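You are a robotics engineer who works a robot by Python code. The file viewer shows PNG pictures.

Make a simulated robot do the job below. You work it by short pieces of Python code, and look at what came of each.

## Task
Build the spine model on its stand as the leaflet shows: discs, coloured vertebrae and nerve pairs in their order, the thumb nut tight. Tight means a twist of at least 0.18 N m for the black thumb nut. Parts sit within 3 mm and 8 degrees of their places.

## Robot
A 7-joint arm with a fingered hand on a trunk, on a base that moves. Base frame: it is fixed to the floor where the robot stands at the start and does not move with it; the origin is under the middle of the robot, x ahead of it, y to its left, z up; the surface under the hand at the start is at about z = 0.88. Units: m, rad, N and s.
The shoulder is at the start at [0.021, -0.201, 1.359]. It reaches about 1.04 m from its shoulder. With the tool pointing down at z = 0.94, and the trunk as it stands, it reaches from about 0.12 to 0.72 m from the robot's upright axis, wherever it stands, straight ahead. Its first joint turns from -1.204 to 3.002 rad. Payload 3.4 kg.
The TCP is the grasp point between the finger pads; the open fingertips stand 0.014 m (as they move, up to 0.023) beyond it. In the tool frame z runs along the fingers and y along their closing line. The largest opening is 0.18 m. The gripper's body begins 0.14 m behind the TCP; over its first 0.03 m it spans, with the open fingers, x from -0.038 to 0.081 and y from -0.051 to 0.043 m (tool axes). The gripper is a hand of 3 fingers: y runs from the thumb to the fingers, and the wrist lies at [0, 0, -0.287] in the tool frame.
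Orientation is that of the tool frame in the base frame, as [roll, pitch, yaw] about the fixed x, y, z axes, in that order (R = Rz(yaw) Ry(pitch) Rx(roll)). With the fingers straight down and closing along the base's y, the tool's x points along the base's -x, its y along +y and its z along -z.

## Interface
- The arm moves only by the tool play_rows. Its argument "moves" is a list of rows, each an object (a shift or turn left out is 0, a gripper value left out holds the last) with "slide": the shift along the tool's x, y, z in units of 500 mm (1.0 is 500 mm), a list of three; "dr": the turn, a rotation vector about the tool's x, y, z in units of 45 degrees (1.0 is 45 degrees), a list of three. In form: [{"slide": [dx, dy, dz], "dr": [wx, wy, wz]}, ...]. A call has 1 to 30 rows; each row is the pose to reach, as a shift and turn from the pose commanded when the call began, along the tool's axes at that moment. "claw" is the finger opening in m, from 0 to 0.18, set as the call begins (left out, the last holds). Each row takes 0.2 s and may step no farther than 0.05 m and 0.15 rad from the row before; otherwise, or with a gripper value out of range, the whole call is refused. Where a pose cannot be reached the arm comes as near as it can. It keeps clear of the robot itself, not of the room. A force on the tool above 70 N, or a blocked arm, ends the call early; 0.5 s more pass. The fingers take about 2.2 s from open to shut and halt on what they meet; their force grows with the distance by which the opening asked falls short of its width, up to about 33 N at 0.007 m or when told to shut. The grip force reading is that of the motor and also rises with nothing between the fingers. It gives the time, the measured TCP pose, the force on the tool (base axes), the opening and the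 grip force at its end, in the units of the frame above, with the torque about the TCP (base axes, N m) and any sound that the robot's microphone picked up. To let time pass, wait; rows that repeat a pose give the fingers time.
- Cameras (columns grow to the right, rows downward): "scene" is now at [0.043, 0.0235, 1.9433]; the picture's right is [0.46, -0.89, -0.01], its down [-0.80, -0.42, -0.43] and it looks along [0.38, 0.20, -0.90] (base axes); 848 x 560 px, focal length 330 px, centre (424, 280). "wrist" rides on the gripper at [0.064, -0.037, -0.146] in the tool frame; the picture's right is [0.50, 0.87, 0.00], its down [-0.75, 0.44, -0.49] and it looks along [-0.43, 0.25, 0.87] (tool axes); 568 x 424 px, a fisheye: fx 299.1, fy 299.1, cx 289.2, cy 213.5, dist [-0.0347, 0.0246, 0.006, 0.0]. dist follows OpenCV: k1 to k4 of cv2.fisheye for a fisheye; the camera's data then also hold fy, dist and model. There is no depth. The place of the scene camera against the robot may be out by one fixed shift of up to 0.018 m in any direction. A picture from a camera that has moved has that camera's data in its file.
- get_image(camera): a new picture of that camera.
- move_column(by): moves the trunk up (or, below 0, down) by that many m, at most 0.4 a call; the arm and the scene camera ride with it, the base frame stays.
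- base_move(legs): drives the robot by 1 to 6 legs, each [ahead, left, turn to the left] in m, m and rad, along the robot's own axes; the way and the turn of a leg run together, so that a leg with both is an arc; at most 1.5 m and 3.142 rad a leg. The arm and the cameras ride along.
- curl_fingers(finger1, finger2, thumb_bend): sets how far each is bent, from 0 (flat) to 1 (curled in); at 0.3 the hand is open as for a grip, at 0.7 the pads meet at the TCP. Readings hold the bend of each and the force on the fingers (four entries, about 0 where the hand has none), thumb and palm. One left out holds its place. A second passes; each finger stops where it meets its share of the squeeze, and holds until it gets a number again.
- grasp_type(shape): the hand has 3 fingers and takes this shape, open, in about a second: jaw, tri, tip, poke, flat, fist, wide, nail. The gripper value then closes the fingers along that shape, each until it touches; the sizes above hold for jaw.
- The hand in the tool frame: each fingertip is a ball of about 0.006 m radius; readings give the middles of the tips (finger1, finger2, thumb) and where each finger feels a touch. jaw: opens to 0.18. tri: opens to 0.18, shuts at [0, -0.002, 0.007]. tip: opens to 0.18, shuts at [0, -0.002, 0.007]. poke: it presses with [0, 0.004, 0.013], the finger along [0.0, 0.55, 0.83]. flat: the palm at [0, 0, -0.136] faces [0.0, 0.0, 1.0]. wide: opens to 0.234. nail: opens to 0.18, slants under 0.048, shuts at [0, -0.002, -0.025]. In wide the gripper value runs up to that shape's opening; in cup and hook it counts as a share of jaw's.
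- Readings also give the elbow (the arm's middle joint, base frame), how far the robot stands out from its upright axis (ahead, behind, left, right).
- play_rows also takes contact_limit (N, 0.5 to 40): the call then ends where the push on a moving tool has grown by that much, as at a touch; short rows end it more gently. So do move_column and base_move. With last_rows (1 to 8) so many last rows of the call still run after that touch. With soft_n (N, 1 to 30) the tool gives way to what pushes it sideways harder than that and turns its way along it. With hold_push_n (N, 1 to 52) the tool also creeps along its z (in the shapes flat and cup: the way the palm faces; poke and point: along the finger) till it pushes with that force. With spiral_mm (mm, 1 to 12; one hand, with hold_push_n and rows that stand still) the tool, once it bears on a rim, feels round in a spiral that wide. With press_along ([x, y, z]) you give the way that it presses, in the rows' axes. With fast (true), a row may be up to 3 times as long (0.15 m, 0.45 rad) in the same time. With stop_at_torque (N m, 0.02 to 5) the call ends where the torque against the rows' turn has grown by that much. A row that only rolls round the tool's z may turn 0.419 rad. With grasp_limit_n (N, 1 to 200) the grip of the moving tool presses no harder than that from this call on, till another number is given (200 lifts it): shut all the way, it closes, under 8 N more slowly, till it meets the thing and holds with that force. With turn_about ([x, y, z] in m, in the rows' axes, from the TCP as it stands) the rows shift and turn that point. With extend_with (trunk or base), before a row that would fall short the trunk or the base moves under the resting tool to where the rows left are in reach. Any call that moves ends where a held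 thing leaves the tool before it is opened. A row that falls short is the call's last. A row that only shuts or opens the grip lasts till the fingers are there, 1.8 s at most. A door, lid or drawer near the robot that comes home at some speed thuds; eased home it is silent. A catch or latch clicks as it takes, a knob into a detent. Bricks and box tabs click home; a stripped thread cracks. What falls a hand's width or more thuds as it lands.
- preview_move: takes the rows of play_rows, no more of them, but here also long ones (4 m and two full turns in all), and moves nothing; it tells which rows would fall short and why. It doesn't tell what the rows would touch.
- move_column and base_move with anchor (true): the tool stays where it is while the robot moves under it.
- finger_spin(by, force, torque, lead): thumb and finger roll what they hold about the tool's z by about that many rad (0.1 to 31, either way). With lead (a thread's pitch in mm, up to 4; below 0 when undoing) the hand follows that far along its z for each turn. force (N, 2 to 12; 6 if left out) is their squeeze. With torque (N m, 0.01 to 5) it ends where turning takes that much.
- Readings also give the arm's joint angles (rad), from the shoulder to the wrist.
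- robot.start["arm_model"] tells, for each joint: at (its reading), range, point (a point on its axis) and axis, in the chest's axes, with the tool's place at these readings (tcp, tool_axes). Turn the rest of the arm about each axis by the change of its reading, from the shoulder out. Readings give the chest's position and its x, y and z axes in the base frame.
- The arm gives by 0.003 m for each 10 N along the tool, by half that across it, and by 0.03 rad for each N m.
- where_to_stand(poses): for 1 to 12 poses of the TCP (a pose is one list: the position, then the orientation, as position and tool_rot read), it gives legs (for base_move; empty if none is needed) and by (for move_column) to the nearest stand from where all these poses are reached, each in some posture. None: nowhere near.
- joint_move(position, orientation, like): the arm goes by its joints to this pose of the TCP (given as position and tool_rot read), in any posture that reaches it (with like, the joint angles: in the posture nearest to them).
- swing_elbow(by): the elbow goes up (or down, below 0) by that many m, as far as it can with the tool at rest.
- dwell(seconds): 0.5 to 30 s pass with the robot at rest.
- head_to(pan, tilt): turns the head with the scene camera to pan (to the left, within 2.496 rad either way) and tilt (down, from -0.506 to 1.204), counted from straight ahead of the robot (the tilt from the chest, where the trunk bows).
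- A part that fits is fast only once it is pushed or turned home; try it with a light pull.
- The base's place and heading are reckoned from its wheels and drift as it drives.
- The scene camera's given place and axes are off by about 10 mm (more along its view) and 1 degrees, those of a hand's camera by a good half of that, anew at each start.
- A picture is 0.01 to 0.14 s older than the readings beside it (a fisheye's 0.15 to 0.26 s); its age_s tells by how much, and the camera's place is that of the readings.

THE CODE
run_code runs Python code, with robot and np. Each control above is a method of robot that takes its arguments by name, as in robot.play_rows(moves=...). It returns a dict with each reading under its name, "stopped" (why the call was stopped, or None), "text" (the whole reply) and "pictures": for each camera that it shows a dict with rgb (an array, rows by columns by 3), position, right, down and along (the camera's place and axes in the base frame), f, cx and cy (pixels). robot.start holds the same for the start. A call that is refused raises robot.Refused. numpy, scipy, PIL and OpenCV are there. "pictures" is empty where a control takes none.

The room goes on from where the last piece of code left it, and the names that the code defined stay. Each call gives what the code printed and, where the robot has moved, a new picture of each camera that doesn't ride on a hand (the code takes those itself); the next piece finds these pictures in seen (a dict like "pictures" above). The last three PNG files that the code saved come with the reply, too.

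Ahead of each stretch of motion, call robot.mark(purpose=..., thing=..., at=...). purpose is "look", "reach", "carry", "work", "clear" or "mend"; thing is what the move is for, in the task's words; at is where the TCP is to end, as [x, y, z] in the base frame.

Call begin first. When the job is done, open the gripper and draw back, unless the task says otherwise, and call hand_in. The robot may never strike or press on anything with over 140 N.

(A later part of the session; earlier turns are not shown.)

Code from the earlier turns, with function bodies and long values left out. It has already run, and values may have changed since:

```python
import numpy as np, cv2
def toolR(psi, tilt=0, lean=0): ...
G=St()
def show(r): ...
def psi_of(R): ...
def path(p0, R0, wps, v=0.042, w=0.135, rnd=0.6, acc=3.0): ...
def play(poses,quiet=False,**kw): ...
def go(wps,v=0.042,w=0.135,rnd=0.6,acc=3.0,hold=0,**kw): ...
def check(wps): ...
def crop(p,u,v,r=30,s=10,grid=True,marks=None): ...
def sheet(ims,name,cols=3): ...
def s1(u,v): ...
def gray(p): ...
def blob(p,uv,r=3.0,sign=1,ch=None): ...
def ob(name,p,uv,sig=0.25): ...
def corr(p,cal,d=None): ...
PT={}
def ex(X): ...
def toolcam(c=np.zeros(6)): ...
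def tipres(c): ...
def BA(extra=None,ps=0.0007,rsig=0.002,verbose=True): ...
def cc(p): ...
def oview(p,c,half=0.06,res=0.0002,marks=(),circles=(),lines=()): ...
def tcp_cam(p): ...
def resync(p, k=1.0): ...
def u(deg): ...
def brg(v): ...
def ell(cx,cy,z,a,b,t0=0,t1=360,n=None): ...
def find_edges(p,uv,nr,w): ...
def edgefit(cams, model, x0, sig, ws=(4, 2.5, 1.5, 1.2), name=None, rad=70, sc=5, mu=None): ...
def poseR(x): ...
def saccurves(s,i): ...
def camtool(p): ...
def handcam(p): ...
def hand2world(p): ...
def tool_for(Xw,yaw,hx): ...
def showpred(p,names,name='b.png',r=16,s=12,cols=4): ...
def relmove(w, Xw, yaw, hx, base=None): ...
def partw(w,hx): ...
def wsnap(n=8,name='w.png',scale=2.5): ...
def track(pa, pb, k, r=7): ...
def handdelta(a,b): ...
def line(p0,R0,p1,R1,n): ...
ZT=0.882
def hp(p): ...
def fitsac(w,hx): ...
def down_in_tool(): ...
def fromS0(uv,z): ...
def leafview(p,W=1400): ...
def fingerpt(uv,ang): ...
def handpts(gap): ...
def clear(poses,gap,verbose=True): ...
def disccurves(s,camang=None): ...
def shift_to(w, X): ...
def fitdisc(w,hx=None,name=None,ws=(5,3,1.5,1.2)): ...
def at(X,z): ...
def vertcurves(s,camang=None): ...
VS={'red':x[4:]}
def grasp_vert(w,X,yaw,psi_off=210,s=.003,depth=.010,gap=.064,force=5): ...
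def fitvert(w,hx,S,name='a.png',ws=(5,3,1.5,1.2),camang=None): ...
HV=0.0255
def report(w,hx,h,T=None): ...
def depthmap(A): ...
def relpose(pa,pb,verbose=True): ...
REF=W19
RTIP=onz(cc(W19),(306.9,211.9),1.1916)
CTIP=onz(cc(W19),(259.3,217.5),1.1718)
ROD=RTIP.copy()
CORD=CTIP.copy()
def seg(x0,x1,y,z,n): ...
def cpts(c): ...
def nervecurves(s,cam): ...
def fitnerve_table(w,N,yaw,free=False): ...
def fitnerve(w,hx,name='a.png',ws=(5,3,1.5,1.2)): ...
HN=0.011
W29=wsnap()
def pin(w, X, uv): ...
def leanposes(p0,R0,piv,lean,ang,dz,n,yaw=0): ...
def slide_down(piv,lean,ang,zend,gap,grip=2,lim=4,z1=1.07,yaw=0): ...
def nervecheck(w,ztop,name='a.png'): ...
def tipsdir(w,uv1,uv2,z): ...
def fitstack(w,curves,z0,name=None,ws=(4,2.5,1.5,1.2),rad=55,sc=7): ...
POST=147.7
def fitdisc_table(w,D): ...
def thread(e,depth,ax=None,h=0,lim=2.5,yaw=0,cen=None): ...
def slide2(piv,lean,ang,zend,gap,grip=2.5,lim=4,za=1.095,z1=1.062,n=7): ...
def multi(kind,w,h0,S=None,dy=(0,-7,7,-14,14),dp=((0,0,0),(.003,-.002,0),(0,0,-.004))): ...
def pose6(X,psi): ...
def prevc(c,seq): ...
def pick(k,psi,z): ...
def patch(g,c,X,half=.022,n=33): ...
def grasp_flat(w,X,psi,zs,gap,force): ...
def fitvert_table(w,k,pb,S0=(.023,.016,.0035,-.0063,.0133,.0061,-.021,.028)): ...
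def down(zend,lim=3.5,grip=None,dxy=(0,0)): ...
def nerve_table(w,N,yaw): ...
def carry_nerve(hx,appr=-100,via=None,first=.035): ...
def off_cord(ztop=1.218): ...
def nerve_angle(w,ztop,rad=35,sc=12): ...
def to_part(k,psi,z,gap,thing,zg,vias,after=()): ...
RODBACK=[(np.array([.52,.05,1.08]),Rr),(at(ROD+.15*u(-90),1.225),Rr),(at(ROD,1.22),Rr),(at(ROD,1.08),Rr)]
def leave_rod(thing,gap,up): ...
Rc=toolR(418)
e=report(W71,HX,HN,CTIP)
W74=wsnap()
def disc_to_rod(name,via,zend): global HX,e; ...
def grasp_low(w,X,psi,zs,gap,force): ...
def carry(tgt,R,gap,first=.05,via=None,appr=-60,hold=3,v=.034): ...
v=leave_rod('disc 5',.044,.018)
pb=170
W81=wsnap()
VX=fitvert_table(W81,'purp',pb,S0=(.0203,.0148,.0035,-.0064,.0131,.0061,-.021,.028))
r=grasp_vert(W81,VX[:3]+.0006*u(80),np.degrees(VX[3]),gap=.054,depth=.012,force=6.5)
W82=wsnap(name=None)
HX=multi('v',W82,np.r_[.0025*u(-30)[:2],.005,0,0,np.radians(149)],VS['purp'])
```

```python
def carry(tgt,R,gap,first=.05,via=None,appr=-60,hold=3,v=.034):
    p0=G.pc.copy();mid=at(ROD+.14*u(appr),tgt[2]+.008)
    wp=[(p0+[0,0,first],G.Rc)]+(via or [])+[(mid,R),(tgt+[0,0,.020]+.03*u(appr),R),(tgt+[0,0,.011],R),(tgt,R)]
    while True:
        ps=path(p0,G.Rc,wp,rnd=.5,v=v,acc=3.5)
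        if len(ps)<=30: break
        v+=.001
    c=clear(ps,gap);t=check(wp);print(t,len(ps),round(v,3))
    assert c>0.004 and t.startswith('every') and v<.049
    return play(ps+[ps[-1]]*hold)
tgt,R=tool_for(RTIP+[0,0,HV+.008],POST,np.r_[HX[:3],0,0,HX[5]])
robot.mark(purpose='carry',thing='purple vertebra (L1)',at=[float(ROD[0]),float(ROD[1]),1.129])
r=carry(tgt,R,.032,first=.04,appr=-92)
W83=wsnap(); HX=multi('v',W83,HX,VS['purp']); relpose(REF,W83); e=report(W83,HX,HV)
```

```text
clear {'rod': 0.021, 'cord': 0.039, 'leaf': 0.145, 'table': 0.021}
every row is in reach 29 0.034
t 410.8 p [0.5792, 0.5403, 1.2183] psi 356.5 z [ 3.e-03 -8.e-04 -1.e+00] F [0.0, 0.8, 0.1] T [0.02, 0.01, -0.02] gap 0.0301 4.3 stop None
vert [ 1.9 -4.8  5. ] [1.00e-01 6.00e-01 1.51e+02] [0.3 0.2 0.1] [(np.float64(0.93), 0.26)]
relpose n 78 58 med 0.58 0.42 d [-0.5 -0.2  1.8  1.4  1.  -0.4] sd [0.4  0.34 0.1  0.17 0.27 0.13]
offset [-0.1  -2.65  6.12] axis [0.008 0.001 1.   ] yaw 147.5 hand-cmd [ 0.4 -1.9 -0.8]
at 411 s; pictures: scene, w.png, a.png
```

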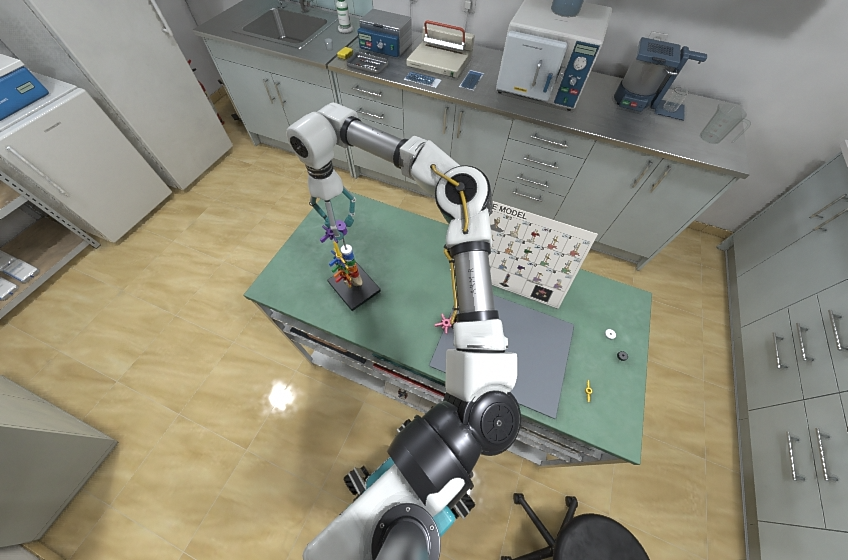

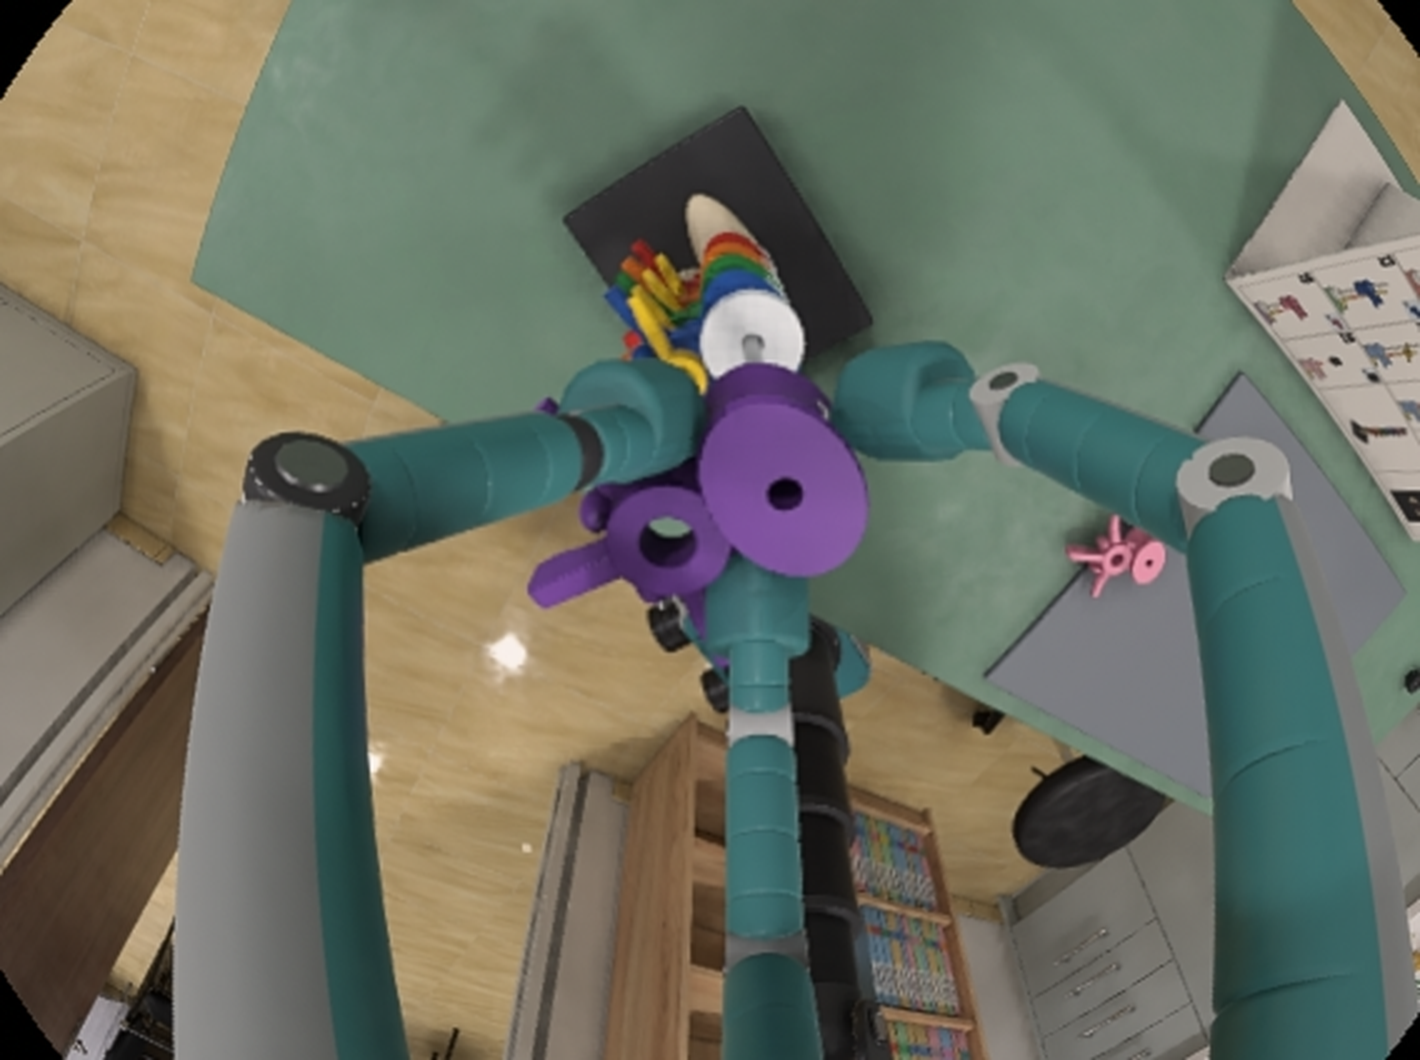

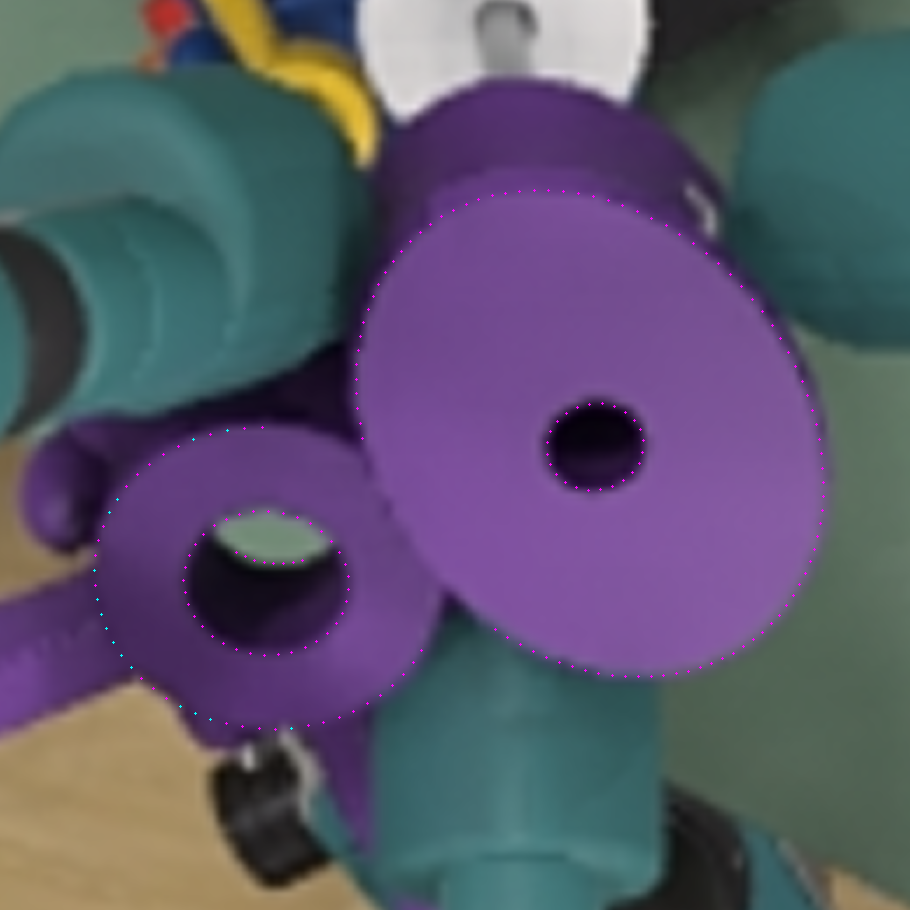

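```python
Xp,Rp=partw(W83,HX)
r=thread(e,.045,ax=Rp[:,2],h=HV)
if not r['stopped']: r=down(1.127)
W84=wsnap()
```

```text
t 414.1 p [0.5796, 0.5443, 1.1659] psi 356.5 z [ 0.0028 -0.0028 -1.    ] F [-0.3, -0.3, -0.5] T [0.0, 0.0, -0.01] gap 0.0302 4.3 stop None
time_s: 417.1
position: [0.5782, 0.5428, 1.1297]
tool_rot: [3.139, -0.003, -0.061]
ft_force: [1.1, 0.5, 0.9]
wrist_torque: [-0.01, -0.03, -0.02]
finger_gap: 0.0302
finger_force: 6.1
shape: jaw
bend: [0.62, 0.63, 0.64]
finger forces: [6.7, 5.5, 0.0, 0.0, 4.4, 0.0]
fingertips: [[0.0208, 0.0117, 0.0065], [-0.018, 0.0105, 0.0076], [-0.0001, -0.0186, 0.0069]]
touch: [[0.0172, 0.0113, 0.0068], [-0.014, 0.011, 0.007], [0.0007, -0.0138, 0.0071]]
joint angles: [-1.157, 2.457, 0.935, 1.133, -1.133, 1.393, -0.192]
elbow: [0.5166, 0.1929, 1.4726]
joints allow a turn about the tool's z of: [3.316, -2.793]
trunk travel left (down, up): [-0.468, 0.074]
robot x, y, heading: [-0.0103, 0.1539, 1.012]
stands out: [0.732, 0.287, 0.261, 0.513]
chest position: [-0.0028, 0.1527, 1.3623]
chest axes: [[0.532, 0.8468, -0.006], [-0.8467, 0.532, 0.0045], [0.007, 0.0027, 1.0]]
head pan, tilt: [-0.719, 1.051]
stopped in row 7: the force on the tool changed by as much as was asked; the commanded pose now lies on the row's line, as far along as the tool got
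t 417.1 p [0.5782, 0.5428, 1.1297] psi 356.5 z [ 0.0028 -0.0028 -1.    ] F [1.1, 0.5, 0.9] T [-0.01, -0.03, -0.02] gap 0.0302 6.1 stop stopped in row 7: the force on the tool changed by as much as was asked; the commanded pose now lies on the row's line, as far along as the tool got
[6.7, 5.5, 0.0, 0.0, 4.4, 0.0]
at 417 s; pictures: scene, w.png
```

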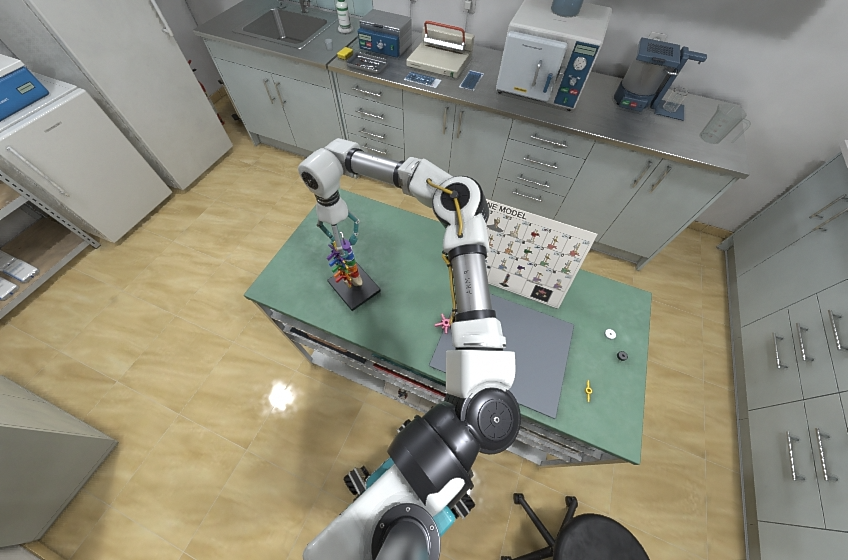

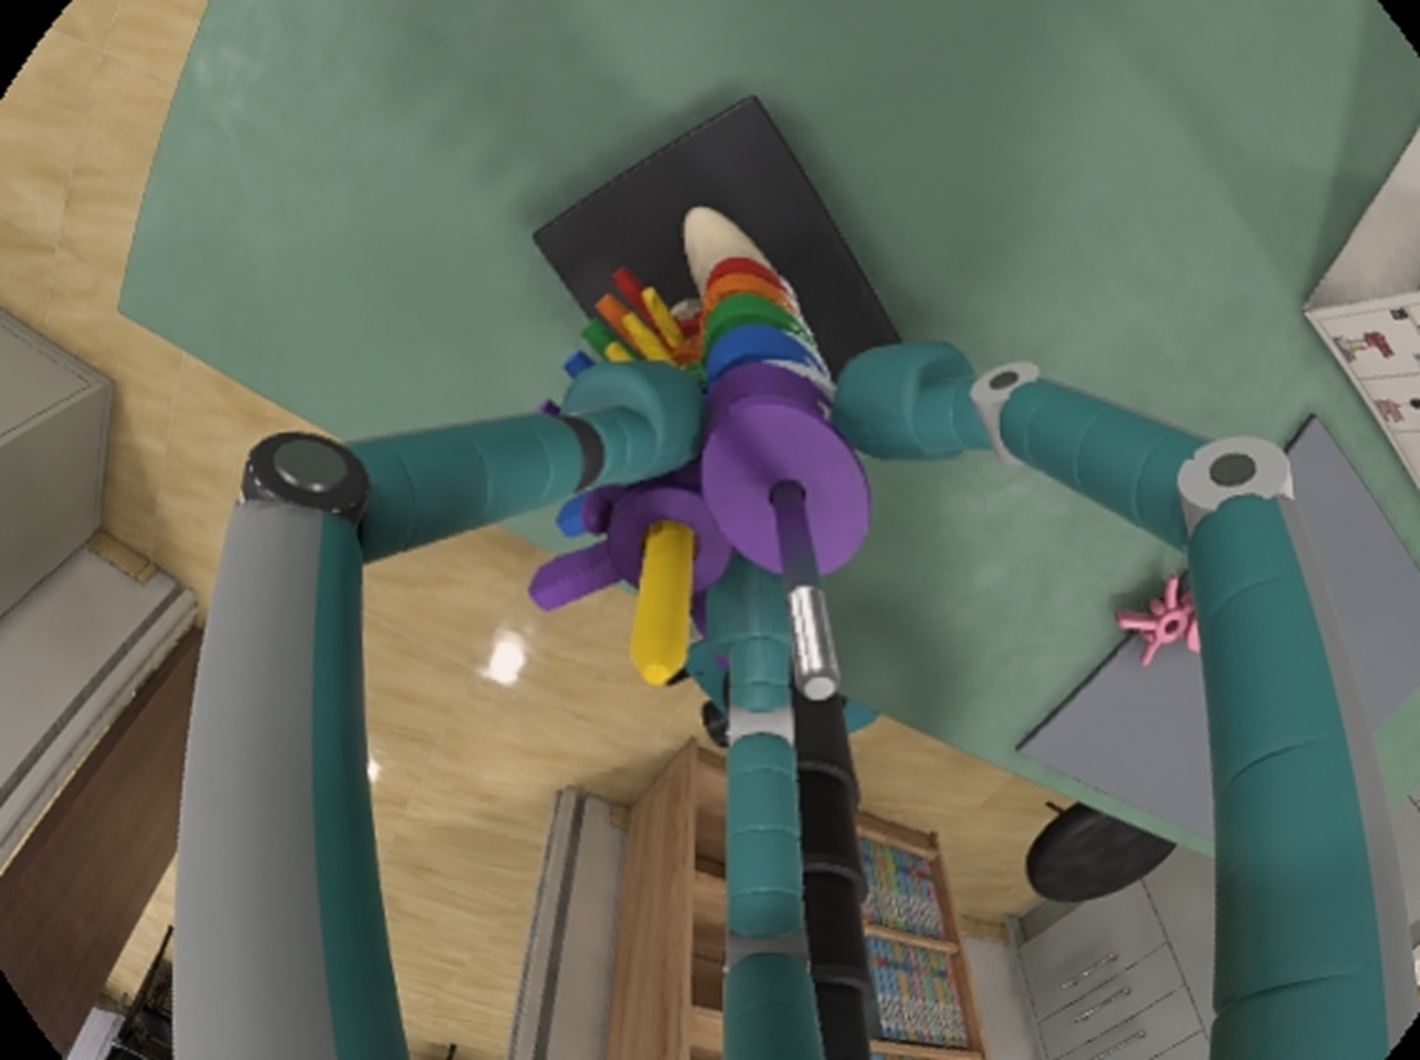

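```python
NX=nerve_table(W74,at(PT['n5'],ZT+.0107),3);PT['n5']=NX[:3].copy();yaw=np.degrees(NX[3])
CORDBACK=[(np.array([.5,-.02,1.04]),toolR(385)),(at(ROD+.15*u(-100),1.215),Rc),(at(CORD,1.225),Rc),(at(CORD,1.13),Rc)]
v=leave_rod('purple vertebra (L1)',.05,.026)
r=to_part('n5',yaw+360,.93,.05,'nerve pair 5',.895,v+[(np.array([.61,.30,1.14]),toolR(358)),(np.array([.50,-.12,1.01]),toolR(360))],CORDBACK)
W85=wsnap();NX=nerve_table(W85,NX[:3],yaw)
```

```text
nerve [ 0.4444 -0.3167  0.8927] 3.9 0.98 1
t 418.4 p [0.5785, 0.5435, 1.1285] psi 356.5 z [ 8.0e-04 -2.6e-03 -1.0e+00] F [-0.4, 0.1, 0.4] T [-0.01, 0.02, 0.0] gap 0.051 0.1 stop None
[0.0, 0.1, 0.0, 0.0, 0.0, 0.0]
clear {'rod': 0.014, 'cord': 0.013, 'leaf': 0.217, 'table': 0.035}
24 every row is in reach
t 424.7 p [0.4463, -0.3161, 0.9258] psi 3.7 z [ 8.0e-04  3.6e-03 -1.0e+00] F [-0.2, 0.5, -0.4] T [-0.01, -0.01, -0.01] gap 0.051 0.2 stop None
[-1.031, 0.195, 1.562, 1.737, -2.079, 1.74, -1.878] [0.0901, -0.265, 1.17]
nerve [ 0.4458 -0.3155  0.8926] 4.0 0.95 1
at 425 s; pictures: scene, w.png, tmp.png
```

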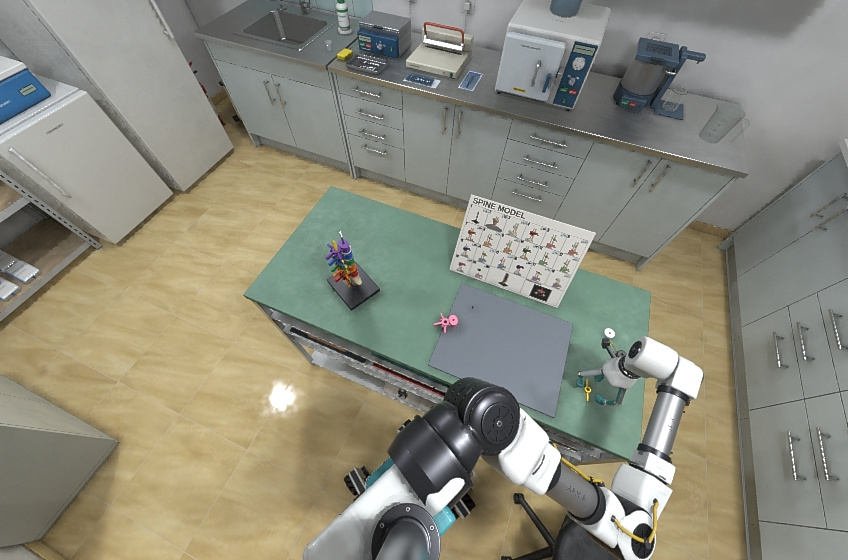

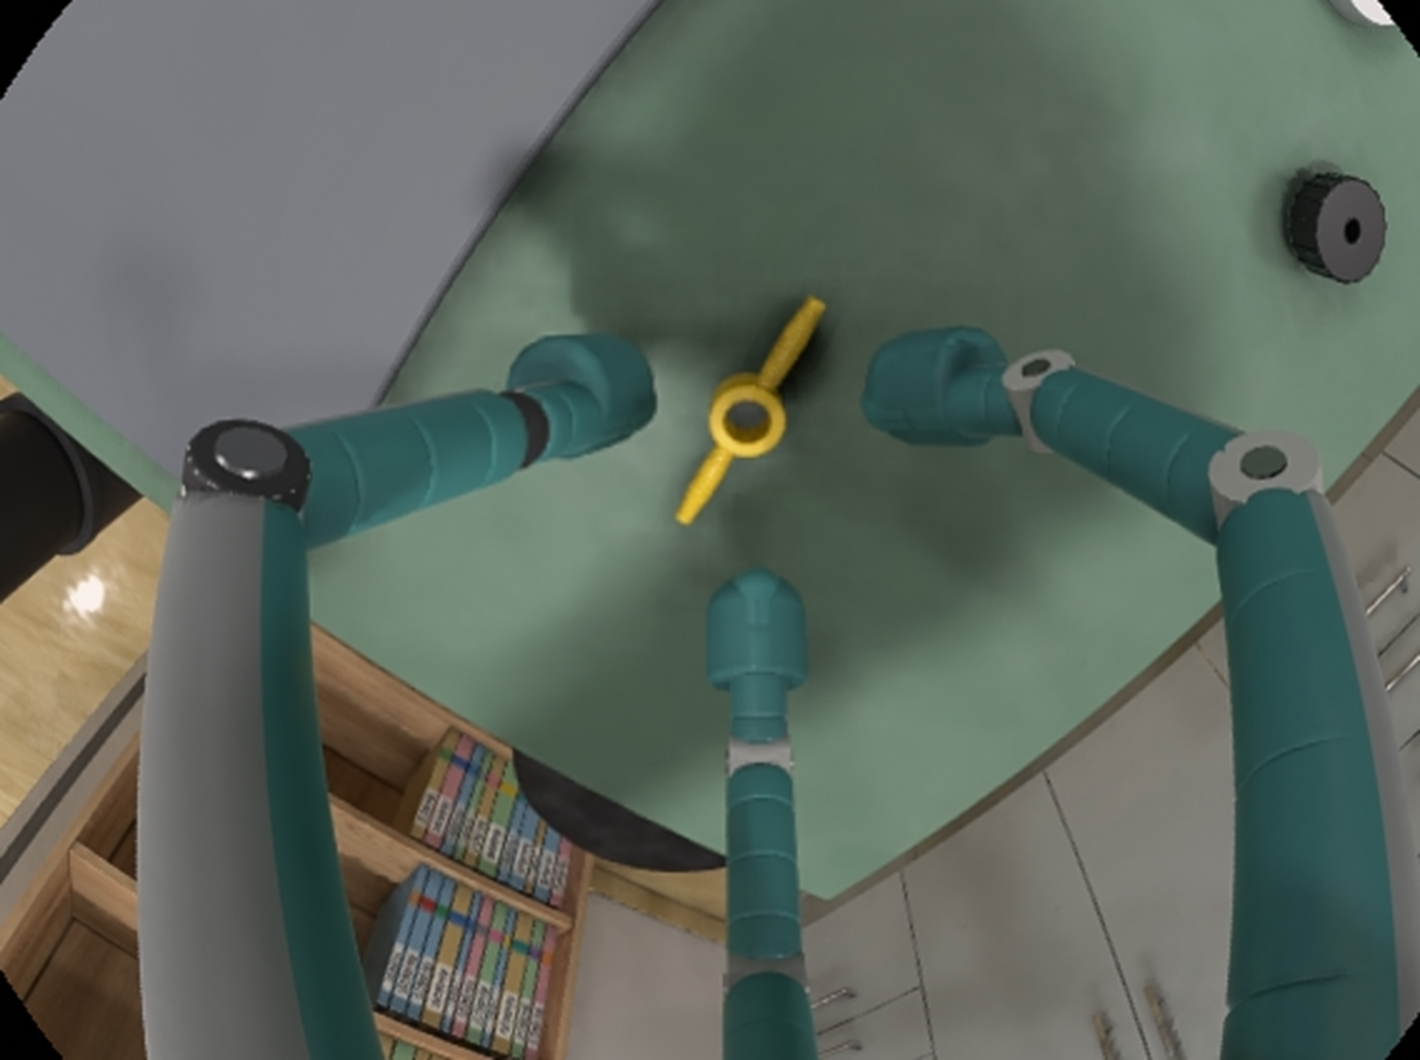

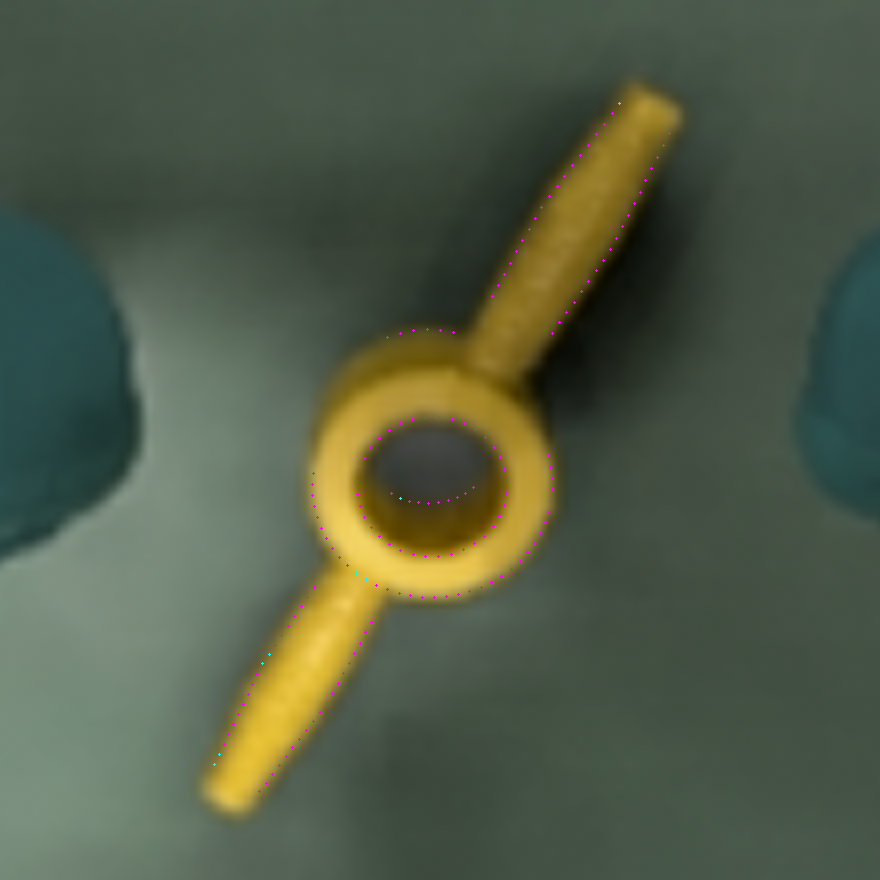

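```python
yaw=np.degrees(NX[3])
r=grasp_flat(W85,NX[:3]-.0005*u(yaw+90),yaw+360,ZT+.0005,.034,4)
W86=wsnap(name=None); HX=multi('n',W86,np.array([0,0,-.003,0,0,0]))
```

```text
t 426.1 p [0.4462, -0.3145, 0.8967] psi 4.2 z [ 4.0e-04  7.6e-03 -1.0e+00] F [-0.1, 0.4, 0.0] T [-0.01, 0.03, 0.03] gap 0.0319 0.0 stop None
[0.0, 0.0, 0.0, 0.0, 0.1, 0.0]
t 427.6 p [0.4464, -0.314, 0.8965] psi 4.4 z [-5.0e-04  6.6e-03 -1.0e+00] F [-0.2, 0.5, -0.2] T [0.02, 0.0, 0.02] gap 0.0137 4.0 stop None
[3.6, 4.3, 0.0, 0.0, 4.9, 0.0] [[0.012, 0.0062, 0.0063], [-0.0109, 0.0092, 0.0073], [0.0005, -0.0127, 0.0072]] [[0.0082, 0.0043, 0.0074], [-0.0075, 0.0052, 0.0078], [0.0, -0.0087, 0.007]]
nerve [-0.4 -1.  -3.9] [0.9 1.1 2.9] [0.5 0.5 0.1] [(np.float64(0.78), 0.19)]
at 428 s; pictures: scene, a.png
```

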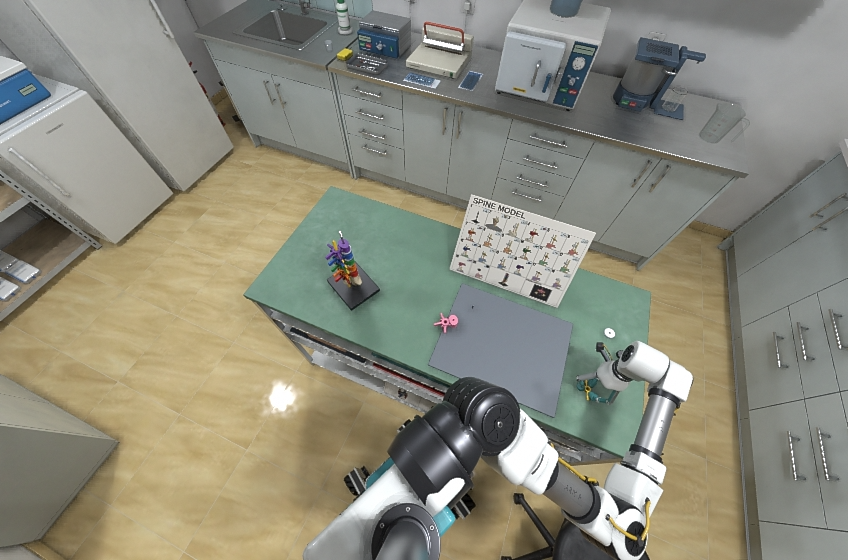

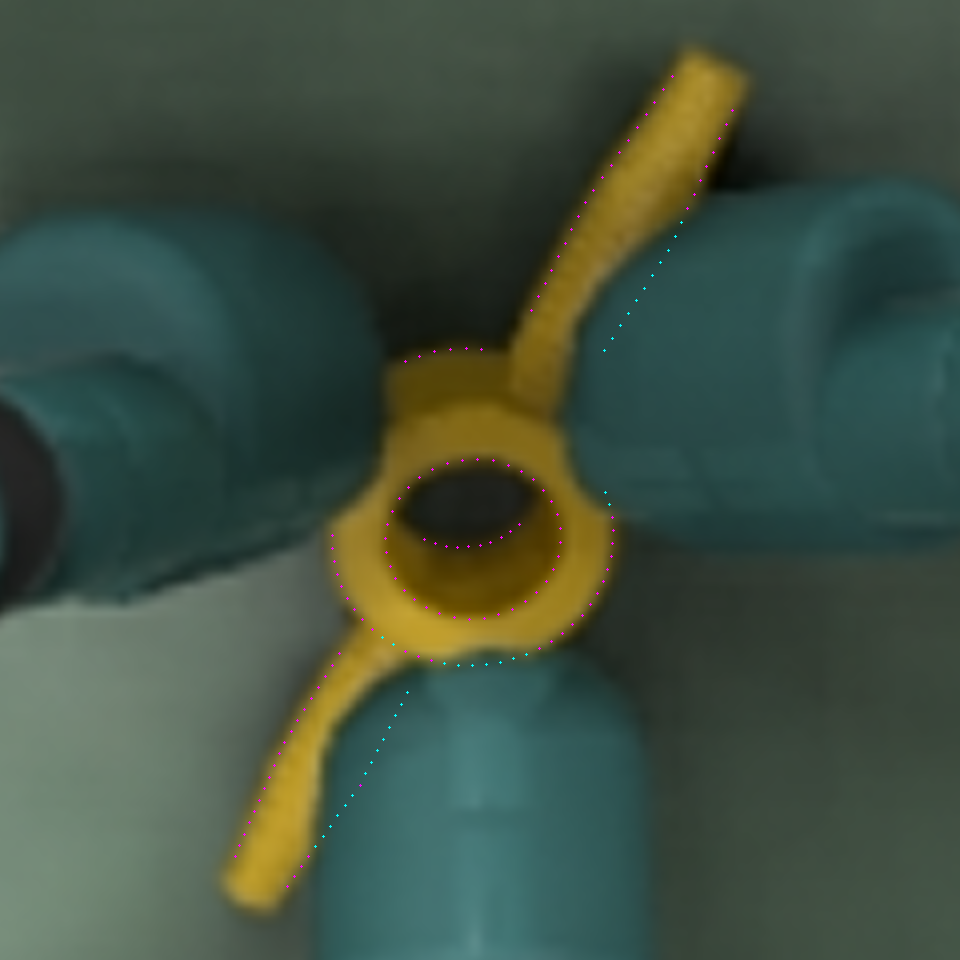

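```python
def carry_nerve(hx,appr=-100,via=None,first=.035,v=.034):
    tgt,R=tool_for(CTIP+[0,0,HN+.004],POST-90,np.r_[hx[:3],0,0,hx[5]])
    p0=G.pc.copy();wp=[(p0+[0,0,first],G.Rc)]+(via or [])+[(at(ROD+.15*u(appr),1.205),R),(at(tgt+.025*u(appr),1.222),R),(at(tgt,1.212),R),(tgt,R)]
    while True:
        ps=path(p0,G.Rc,wp,rnd=.45,v=v,acc=3.5)
        if len(ps)<=30: break
        v+=.001
    c=clear(ps,.016);t=check(wp);print(t,len(ps),v);assert c>.004 and t.startswith('every') and v<.049
    return play(ps+[ps[-1]]*3)
robot.mark(purpose='carry',thing='nerve pair 5',at=[float(CORD[0]),float(CORD[1]),1.143])
r=carry_nerve(HX,via=[(np.array([.52,-.02,1.04]),toolR(385))],first=.03)
W87=wsnap(); HX=multi('n',W87,HX); relpose(W29,W87); e=report(W87,HX,HN,CTIP)
showpred(W87,['RT','CT'])
```

```text
clear {'rod': 0.013, 'cord': 0.01, 'leaf': 0.228, 'table': 0.011}
every row is in reach 30 0.036000000000000004
t 435.6 p [0.5578, 0.5535, 1.1884] psi 54.9 z [-7.0e-04  1.7e-03 -1.0e+00] F [0.1, 0.3, 0.4] T [0.01, 0.01, -0.04] gap 0.0126 3.7 stop None
nerve [-0.2 -0.5 -4.1] [1.7 0.7 2.5] [0.5 0.5 0.2] [(np.float64(0.77), 0.22)]
relpose n 100 56 med 0.38 0.47 d [-1.5  0.3 -0.7  0.2  1.5 -1.2] sd [0.14 0.12 0.12 0.11 0.11 0.09]
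offset [ 1.19 -0.88  2.02] axis [ 0.035 -0.006  0.999] yaw 57.3 hand-cmd [ 1.9 -1.4 -1.8]
RT [348.  215.2]; CT [299.2 178.1];
at 436 s; pictures: scene, w.png, a.png, b.png
```

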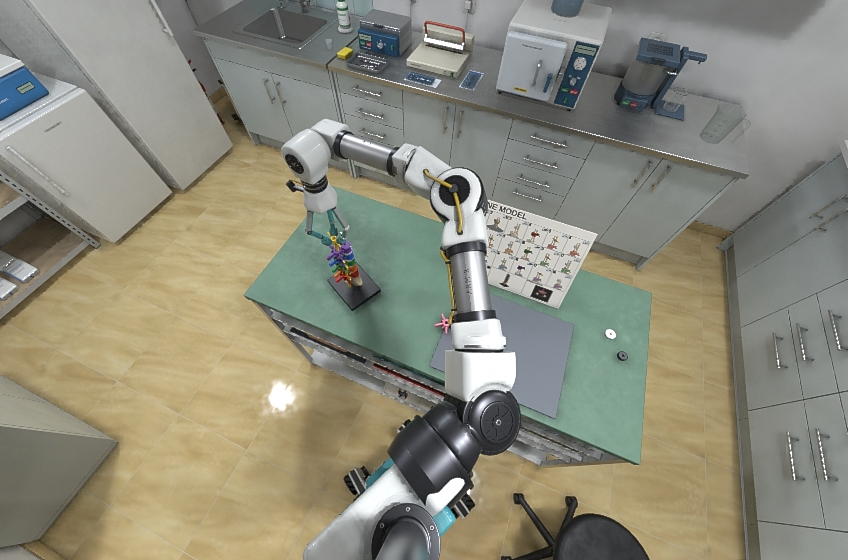

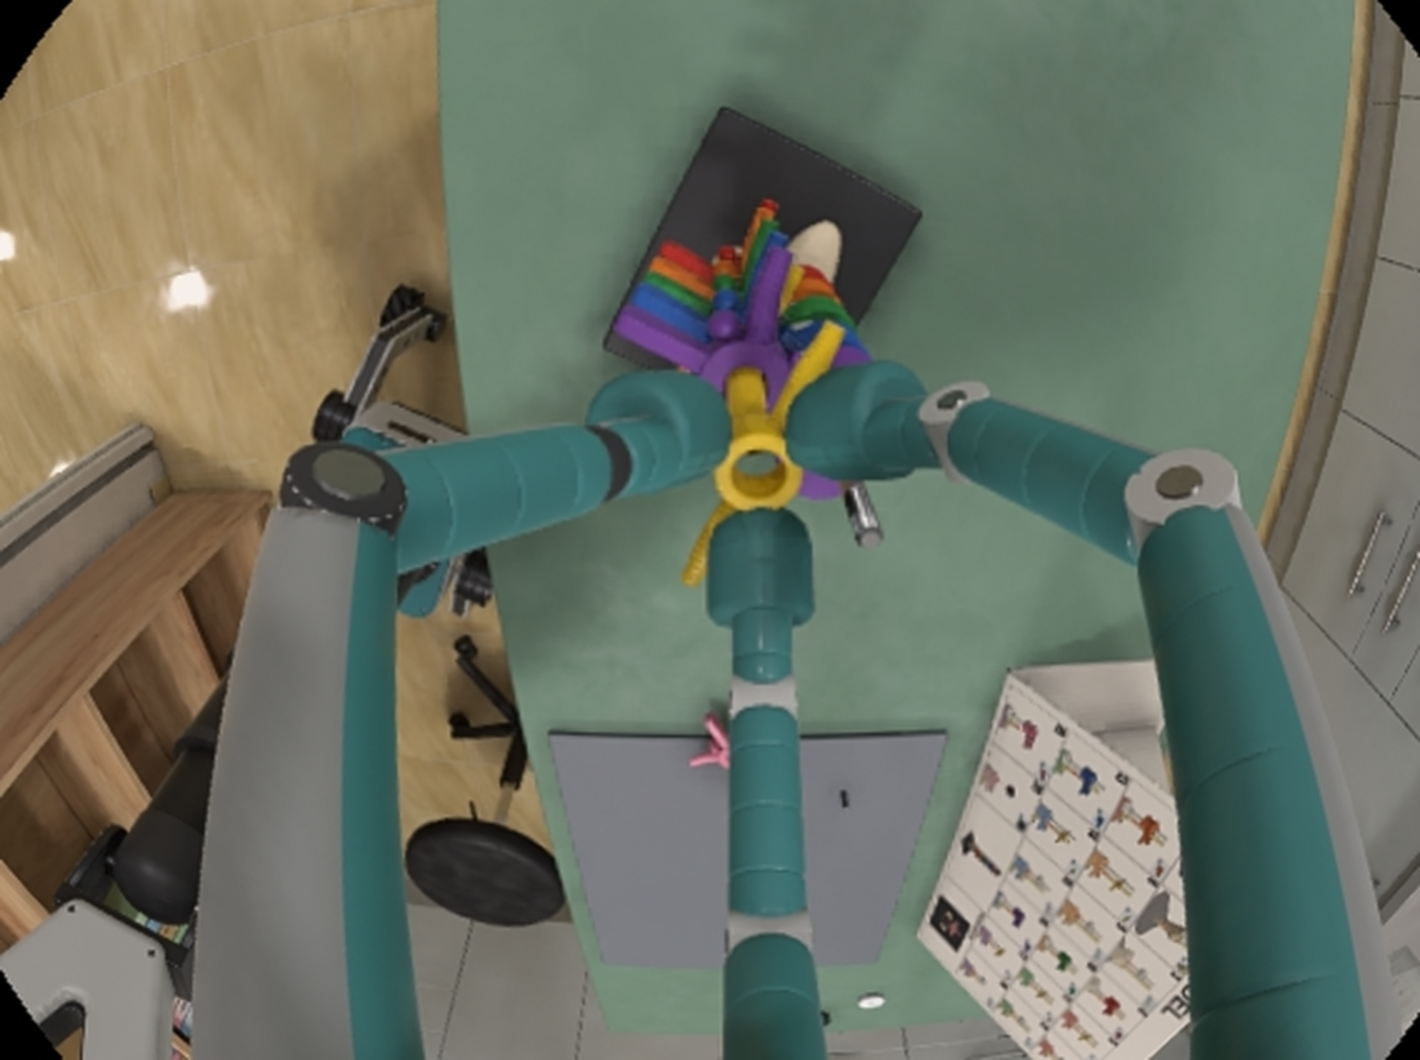

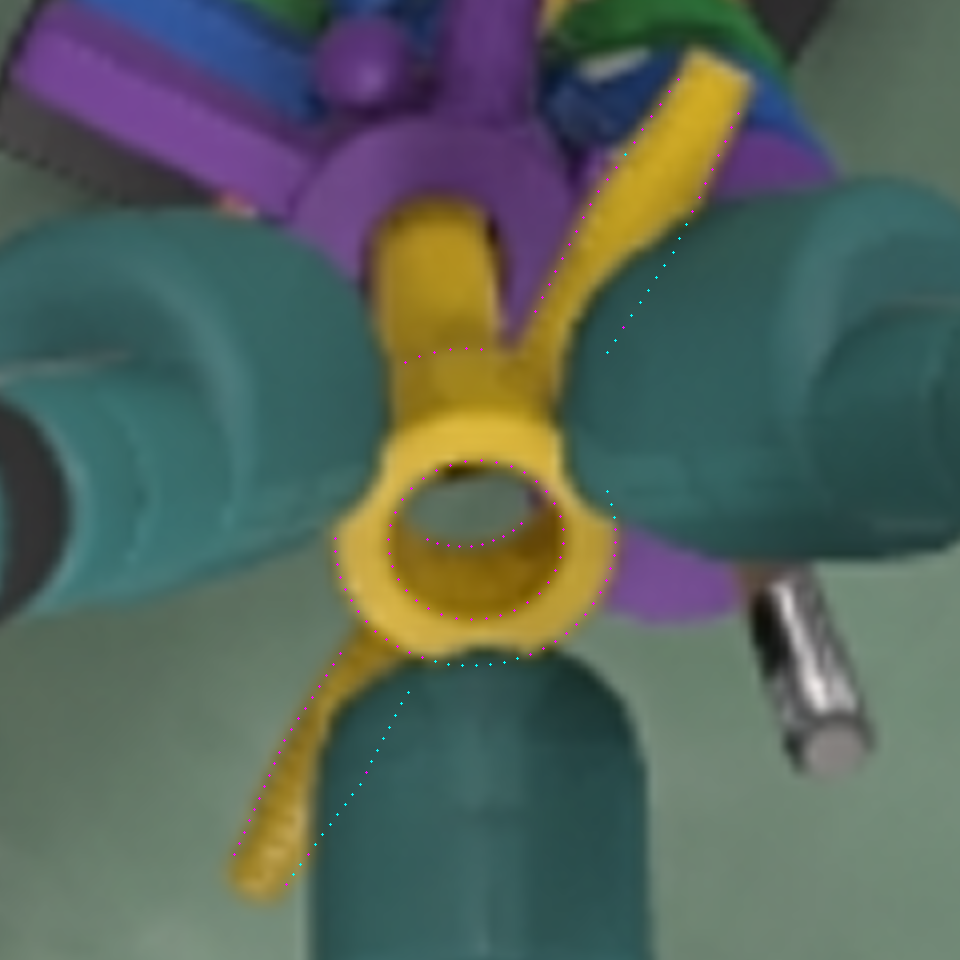

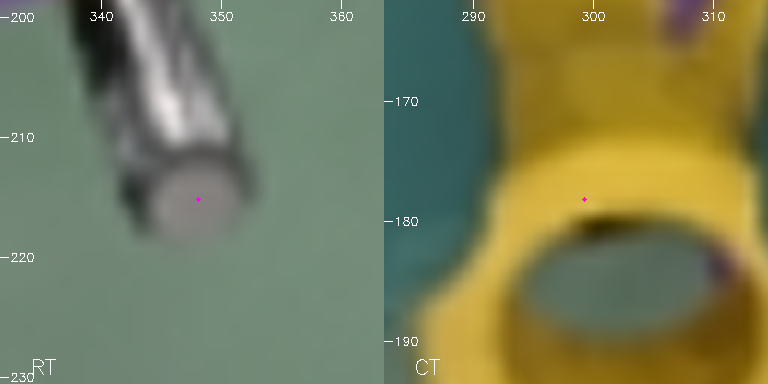

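```python
r=thread(e*[.9,.9,1],.018,yaw=1.0)
if not r['stopped']:
    r=down(1.143,lim=3,grip=2.5)
    if r['position'][2]<1.1465:
        robot.mark(purpose='clear',thing='nerve pair 5',at=[float(CORD[0]),float(CORD[1]),1.218])
        r=off_cord()
        W88=wsnap();relpose(W29,W88)
        x=nerve_angle(W88,1.1397,55,9)
```

```text
t 437.7 p [0.5568, 0.5538, 1.1694] psi 55.8 z [-0.0052 -0.0013 -1.    ] F [0.1, -0.2, 0.0] T [-0.01, -0.01, -0.01] gap 0.0131 3.8 stop None
t 439.6 p [0.5574, 0.554, 1.143] psi 55.8 z [-4.7e-03 -5.0e-04 -1.0e+00] F [-1.3, -0.1, 1.6] T [-0.01, -0.01, -0.02] gap 0.0121 2.6 stop None
[2.7, 4.1, 0.0, 0.1, 4.1, 0.1]
clear {'rod': 0.016, 'cord': 0.011, 'leaf': 0.42, 'table': 0.249}
t 442.6 p [0.5566, 0.5546, 1.2166] psi 55.8 z [-0.0052 -0.0013 -1.    ] F [0.0, -0.5, -0.8] T [-0.01, 0.01, 0.0] gap 0.0335 0.0 stop None
relpose n 105 57 med 0.32 0.42 d [-2.   1.1  0.1  0.8  0.5 -2.5] sd [0.22 0.2  0.12 0.15 0.16 0.14]
fit 0.74 off [-0.4 -0.4] z 1.1401 turn 0.0
at 443 s; pictures: scene, w.png, tmp.png
```

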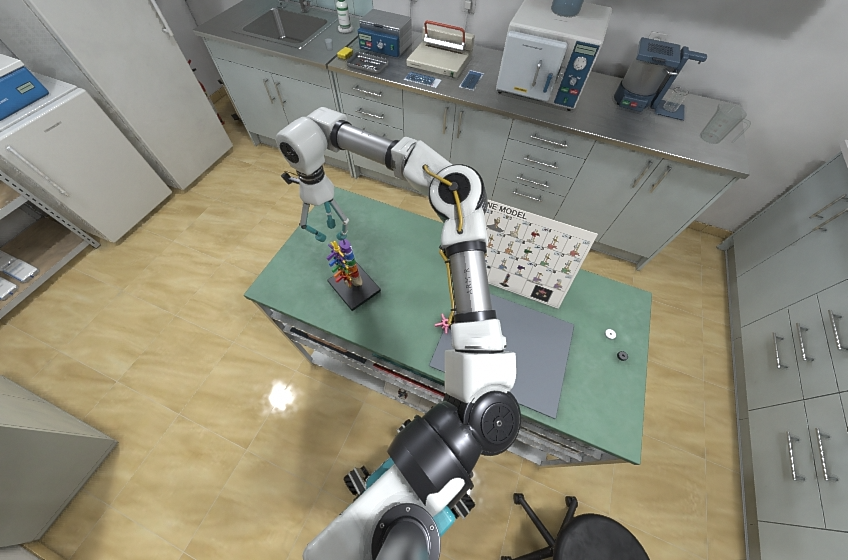

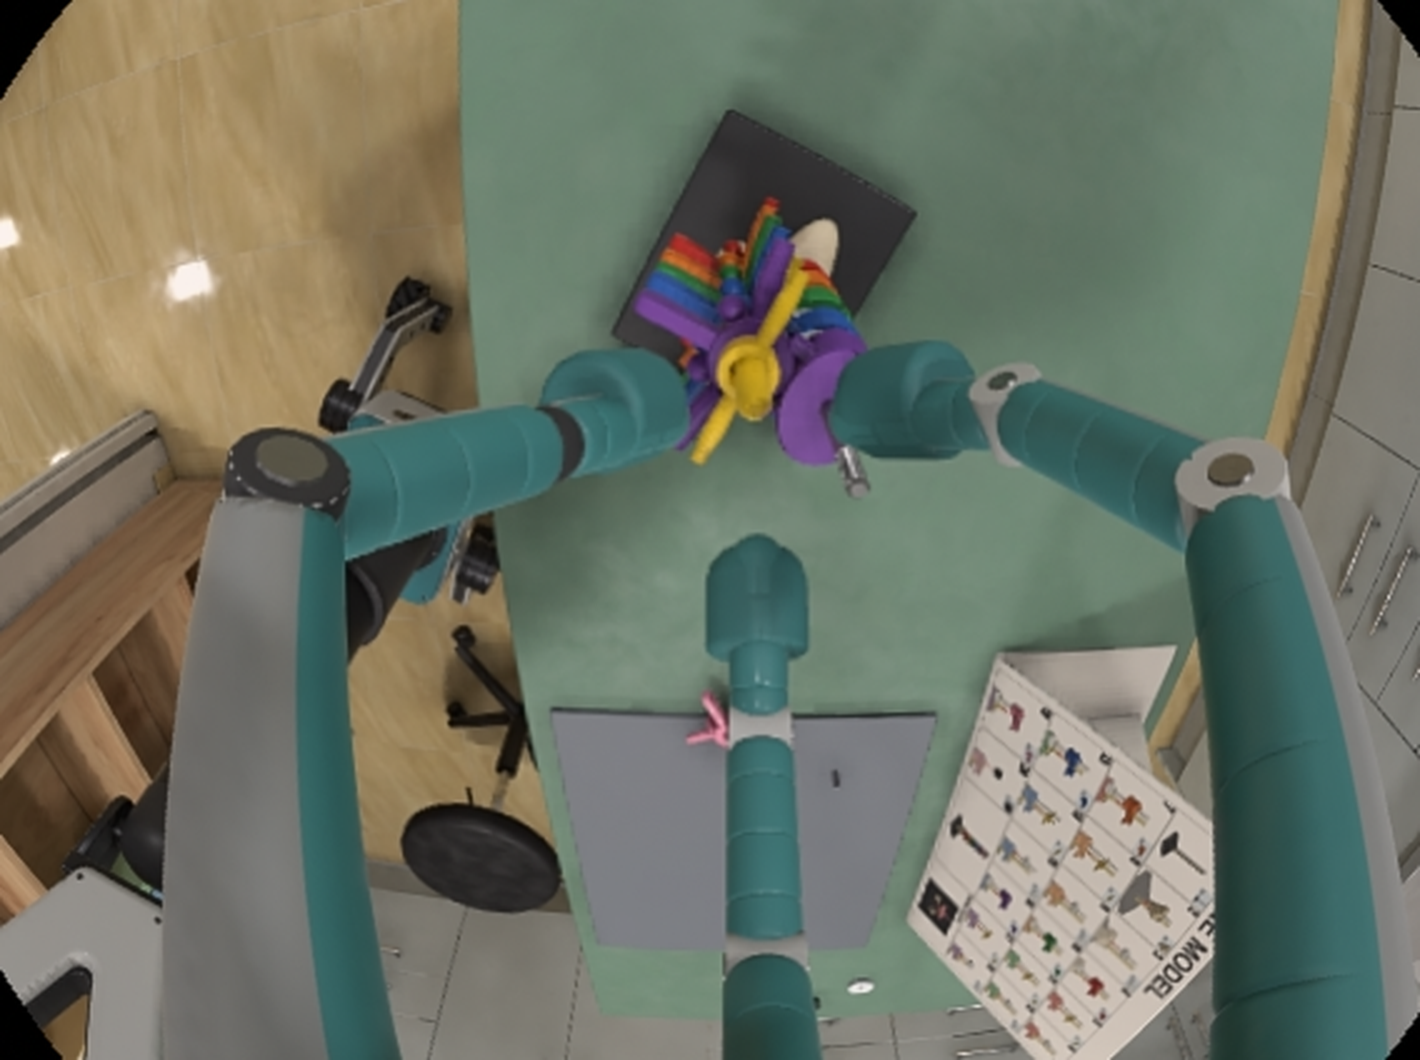

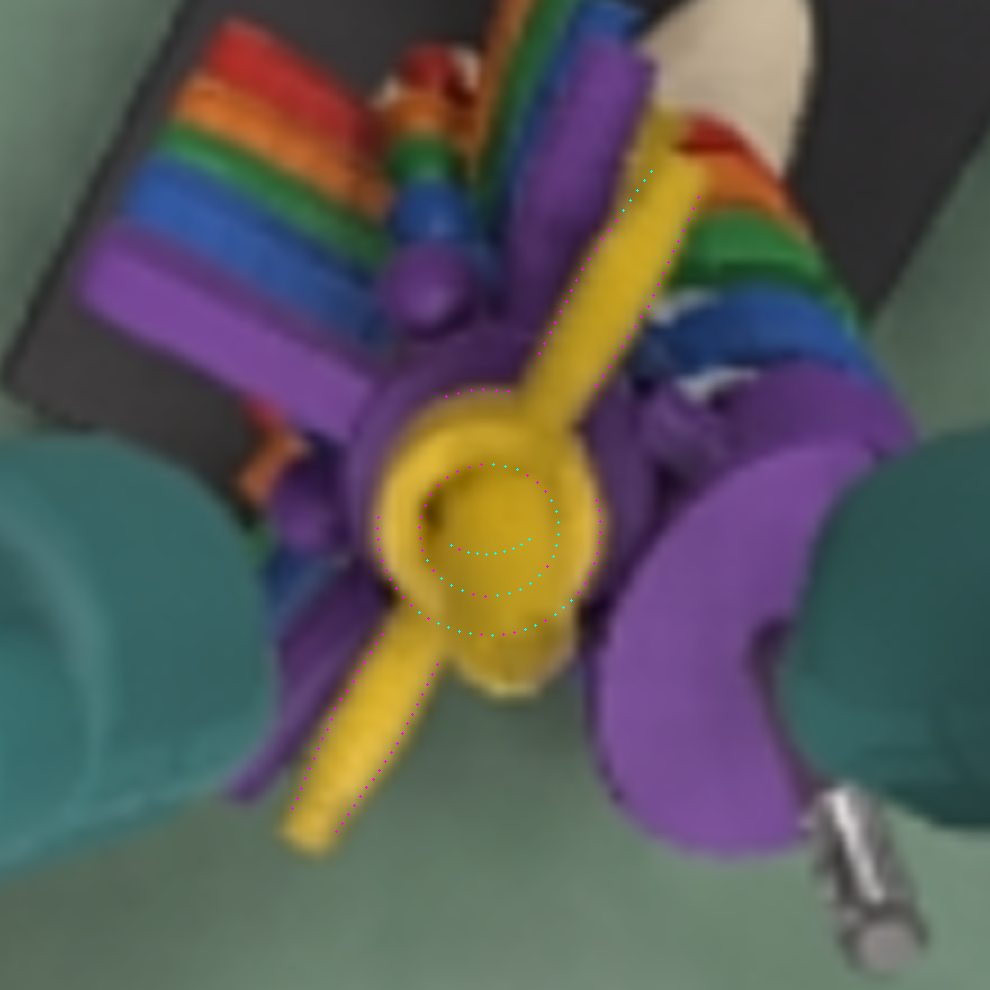

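```python
r=to_part('d6',335,.928,.048,'disc 6',.894,[(at(CORD+.1*u(-90),1.215),toolR(406)),(np.array([.60,-.1,1.05]),toolR(355))],[(np.array([.6,-.1,1.05]),toolR(345))]+RODBACK[1:])
W89=wsnap();DX=fitdisc_table(W89,at(PT['d6'],.8905))
```

```text
clear {'rod': 0.019, 'cord': 0.04, 'leaf': 0.1, 'table': 0.033}
24 every row is in reach
t 448.9 p [0.6709, -0.3801, 0.9265] psi 335.2 z [ 0.0032  0.0069 -1.    ] F [0.1, 0.6, 0.2] T [-0.02, 0.0, 0.01] gap 0.0477 0.0 stop None
[-0.944, 0.817, 1.52, 0.885, -2.152, 1.609, -1.569] [0.3233, -0.2638, 1.2217]
disc [ 0.6654 -0.3809  0.8896] [-0.0019 -0.0003 -0.0009] [(np.float64(0.96), 0.17)]
at 449 s; pictures: scene, w.png, a.png
```

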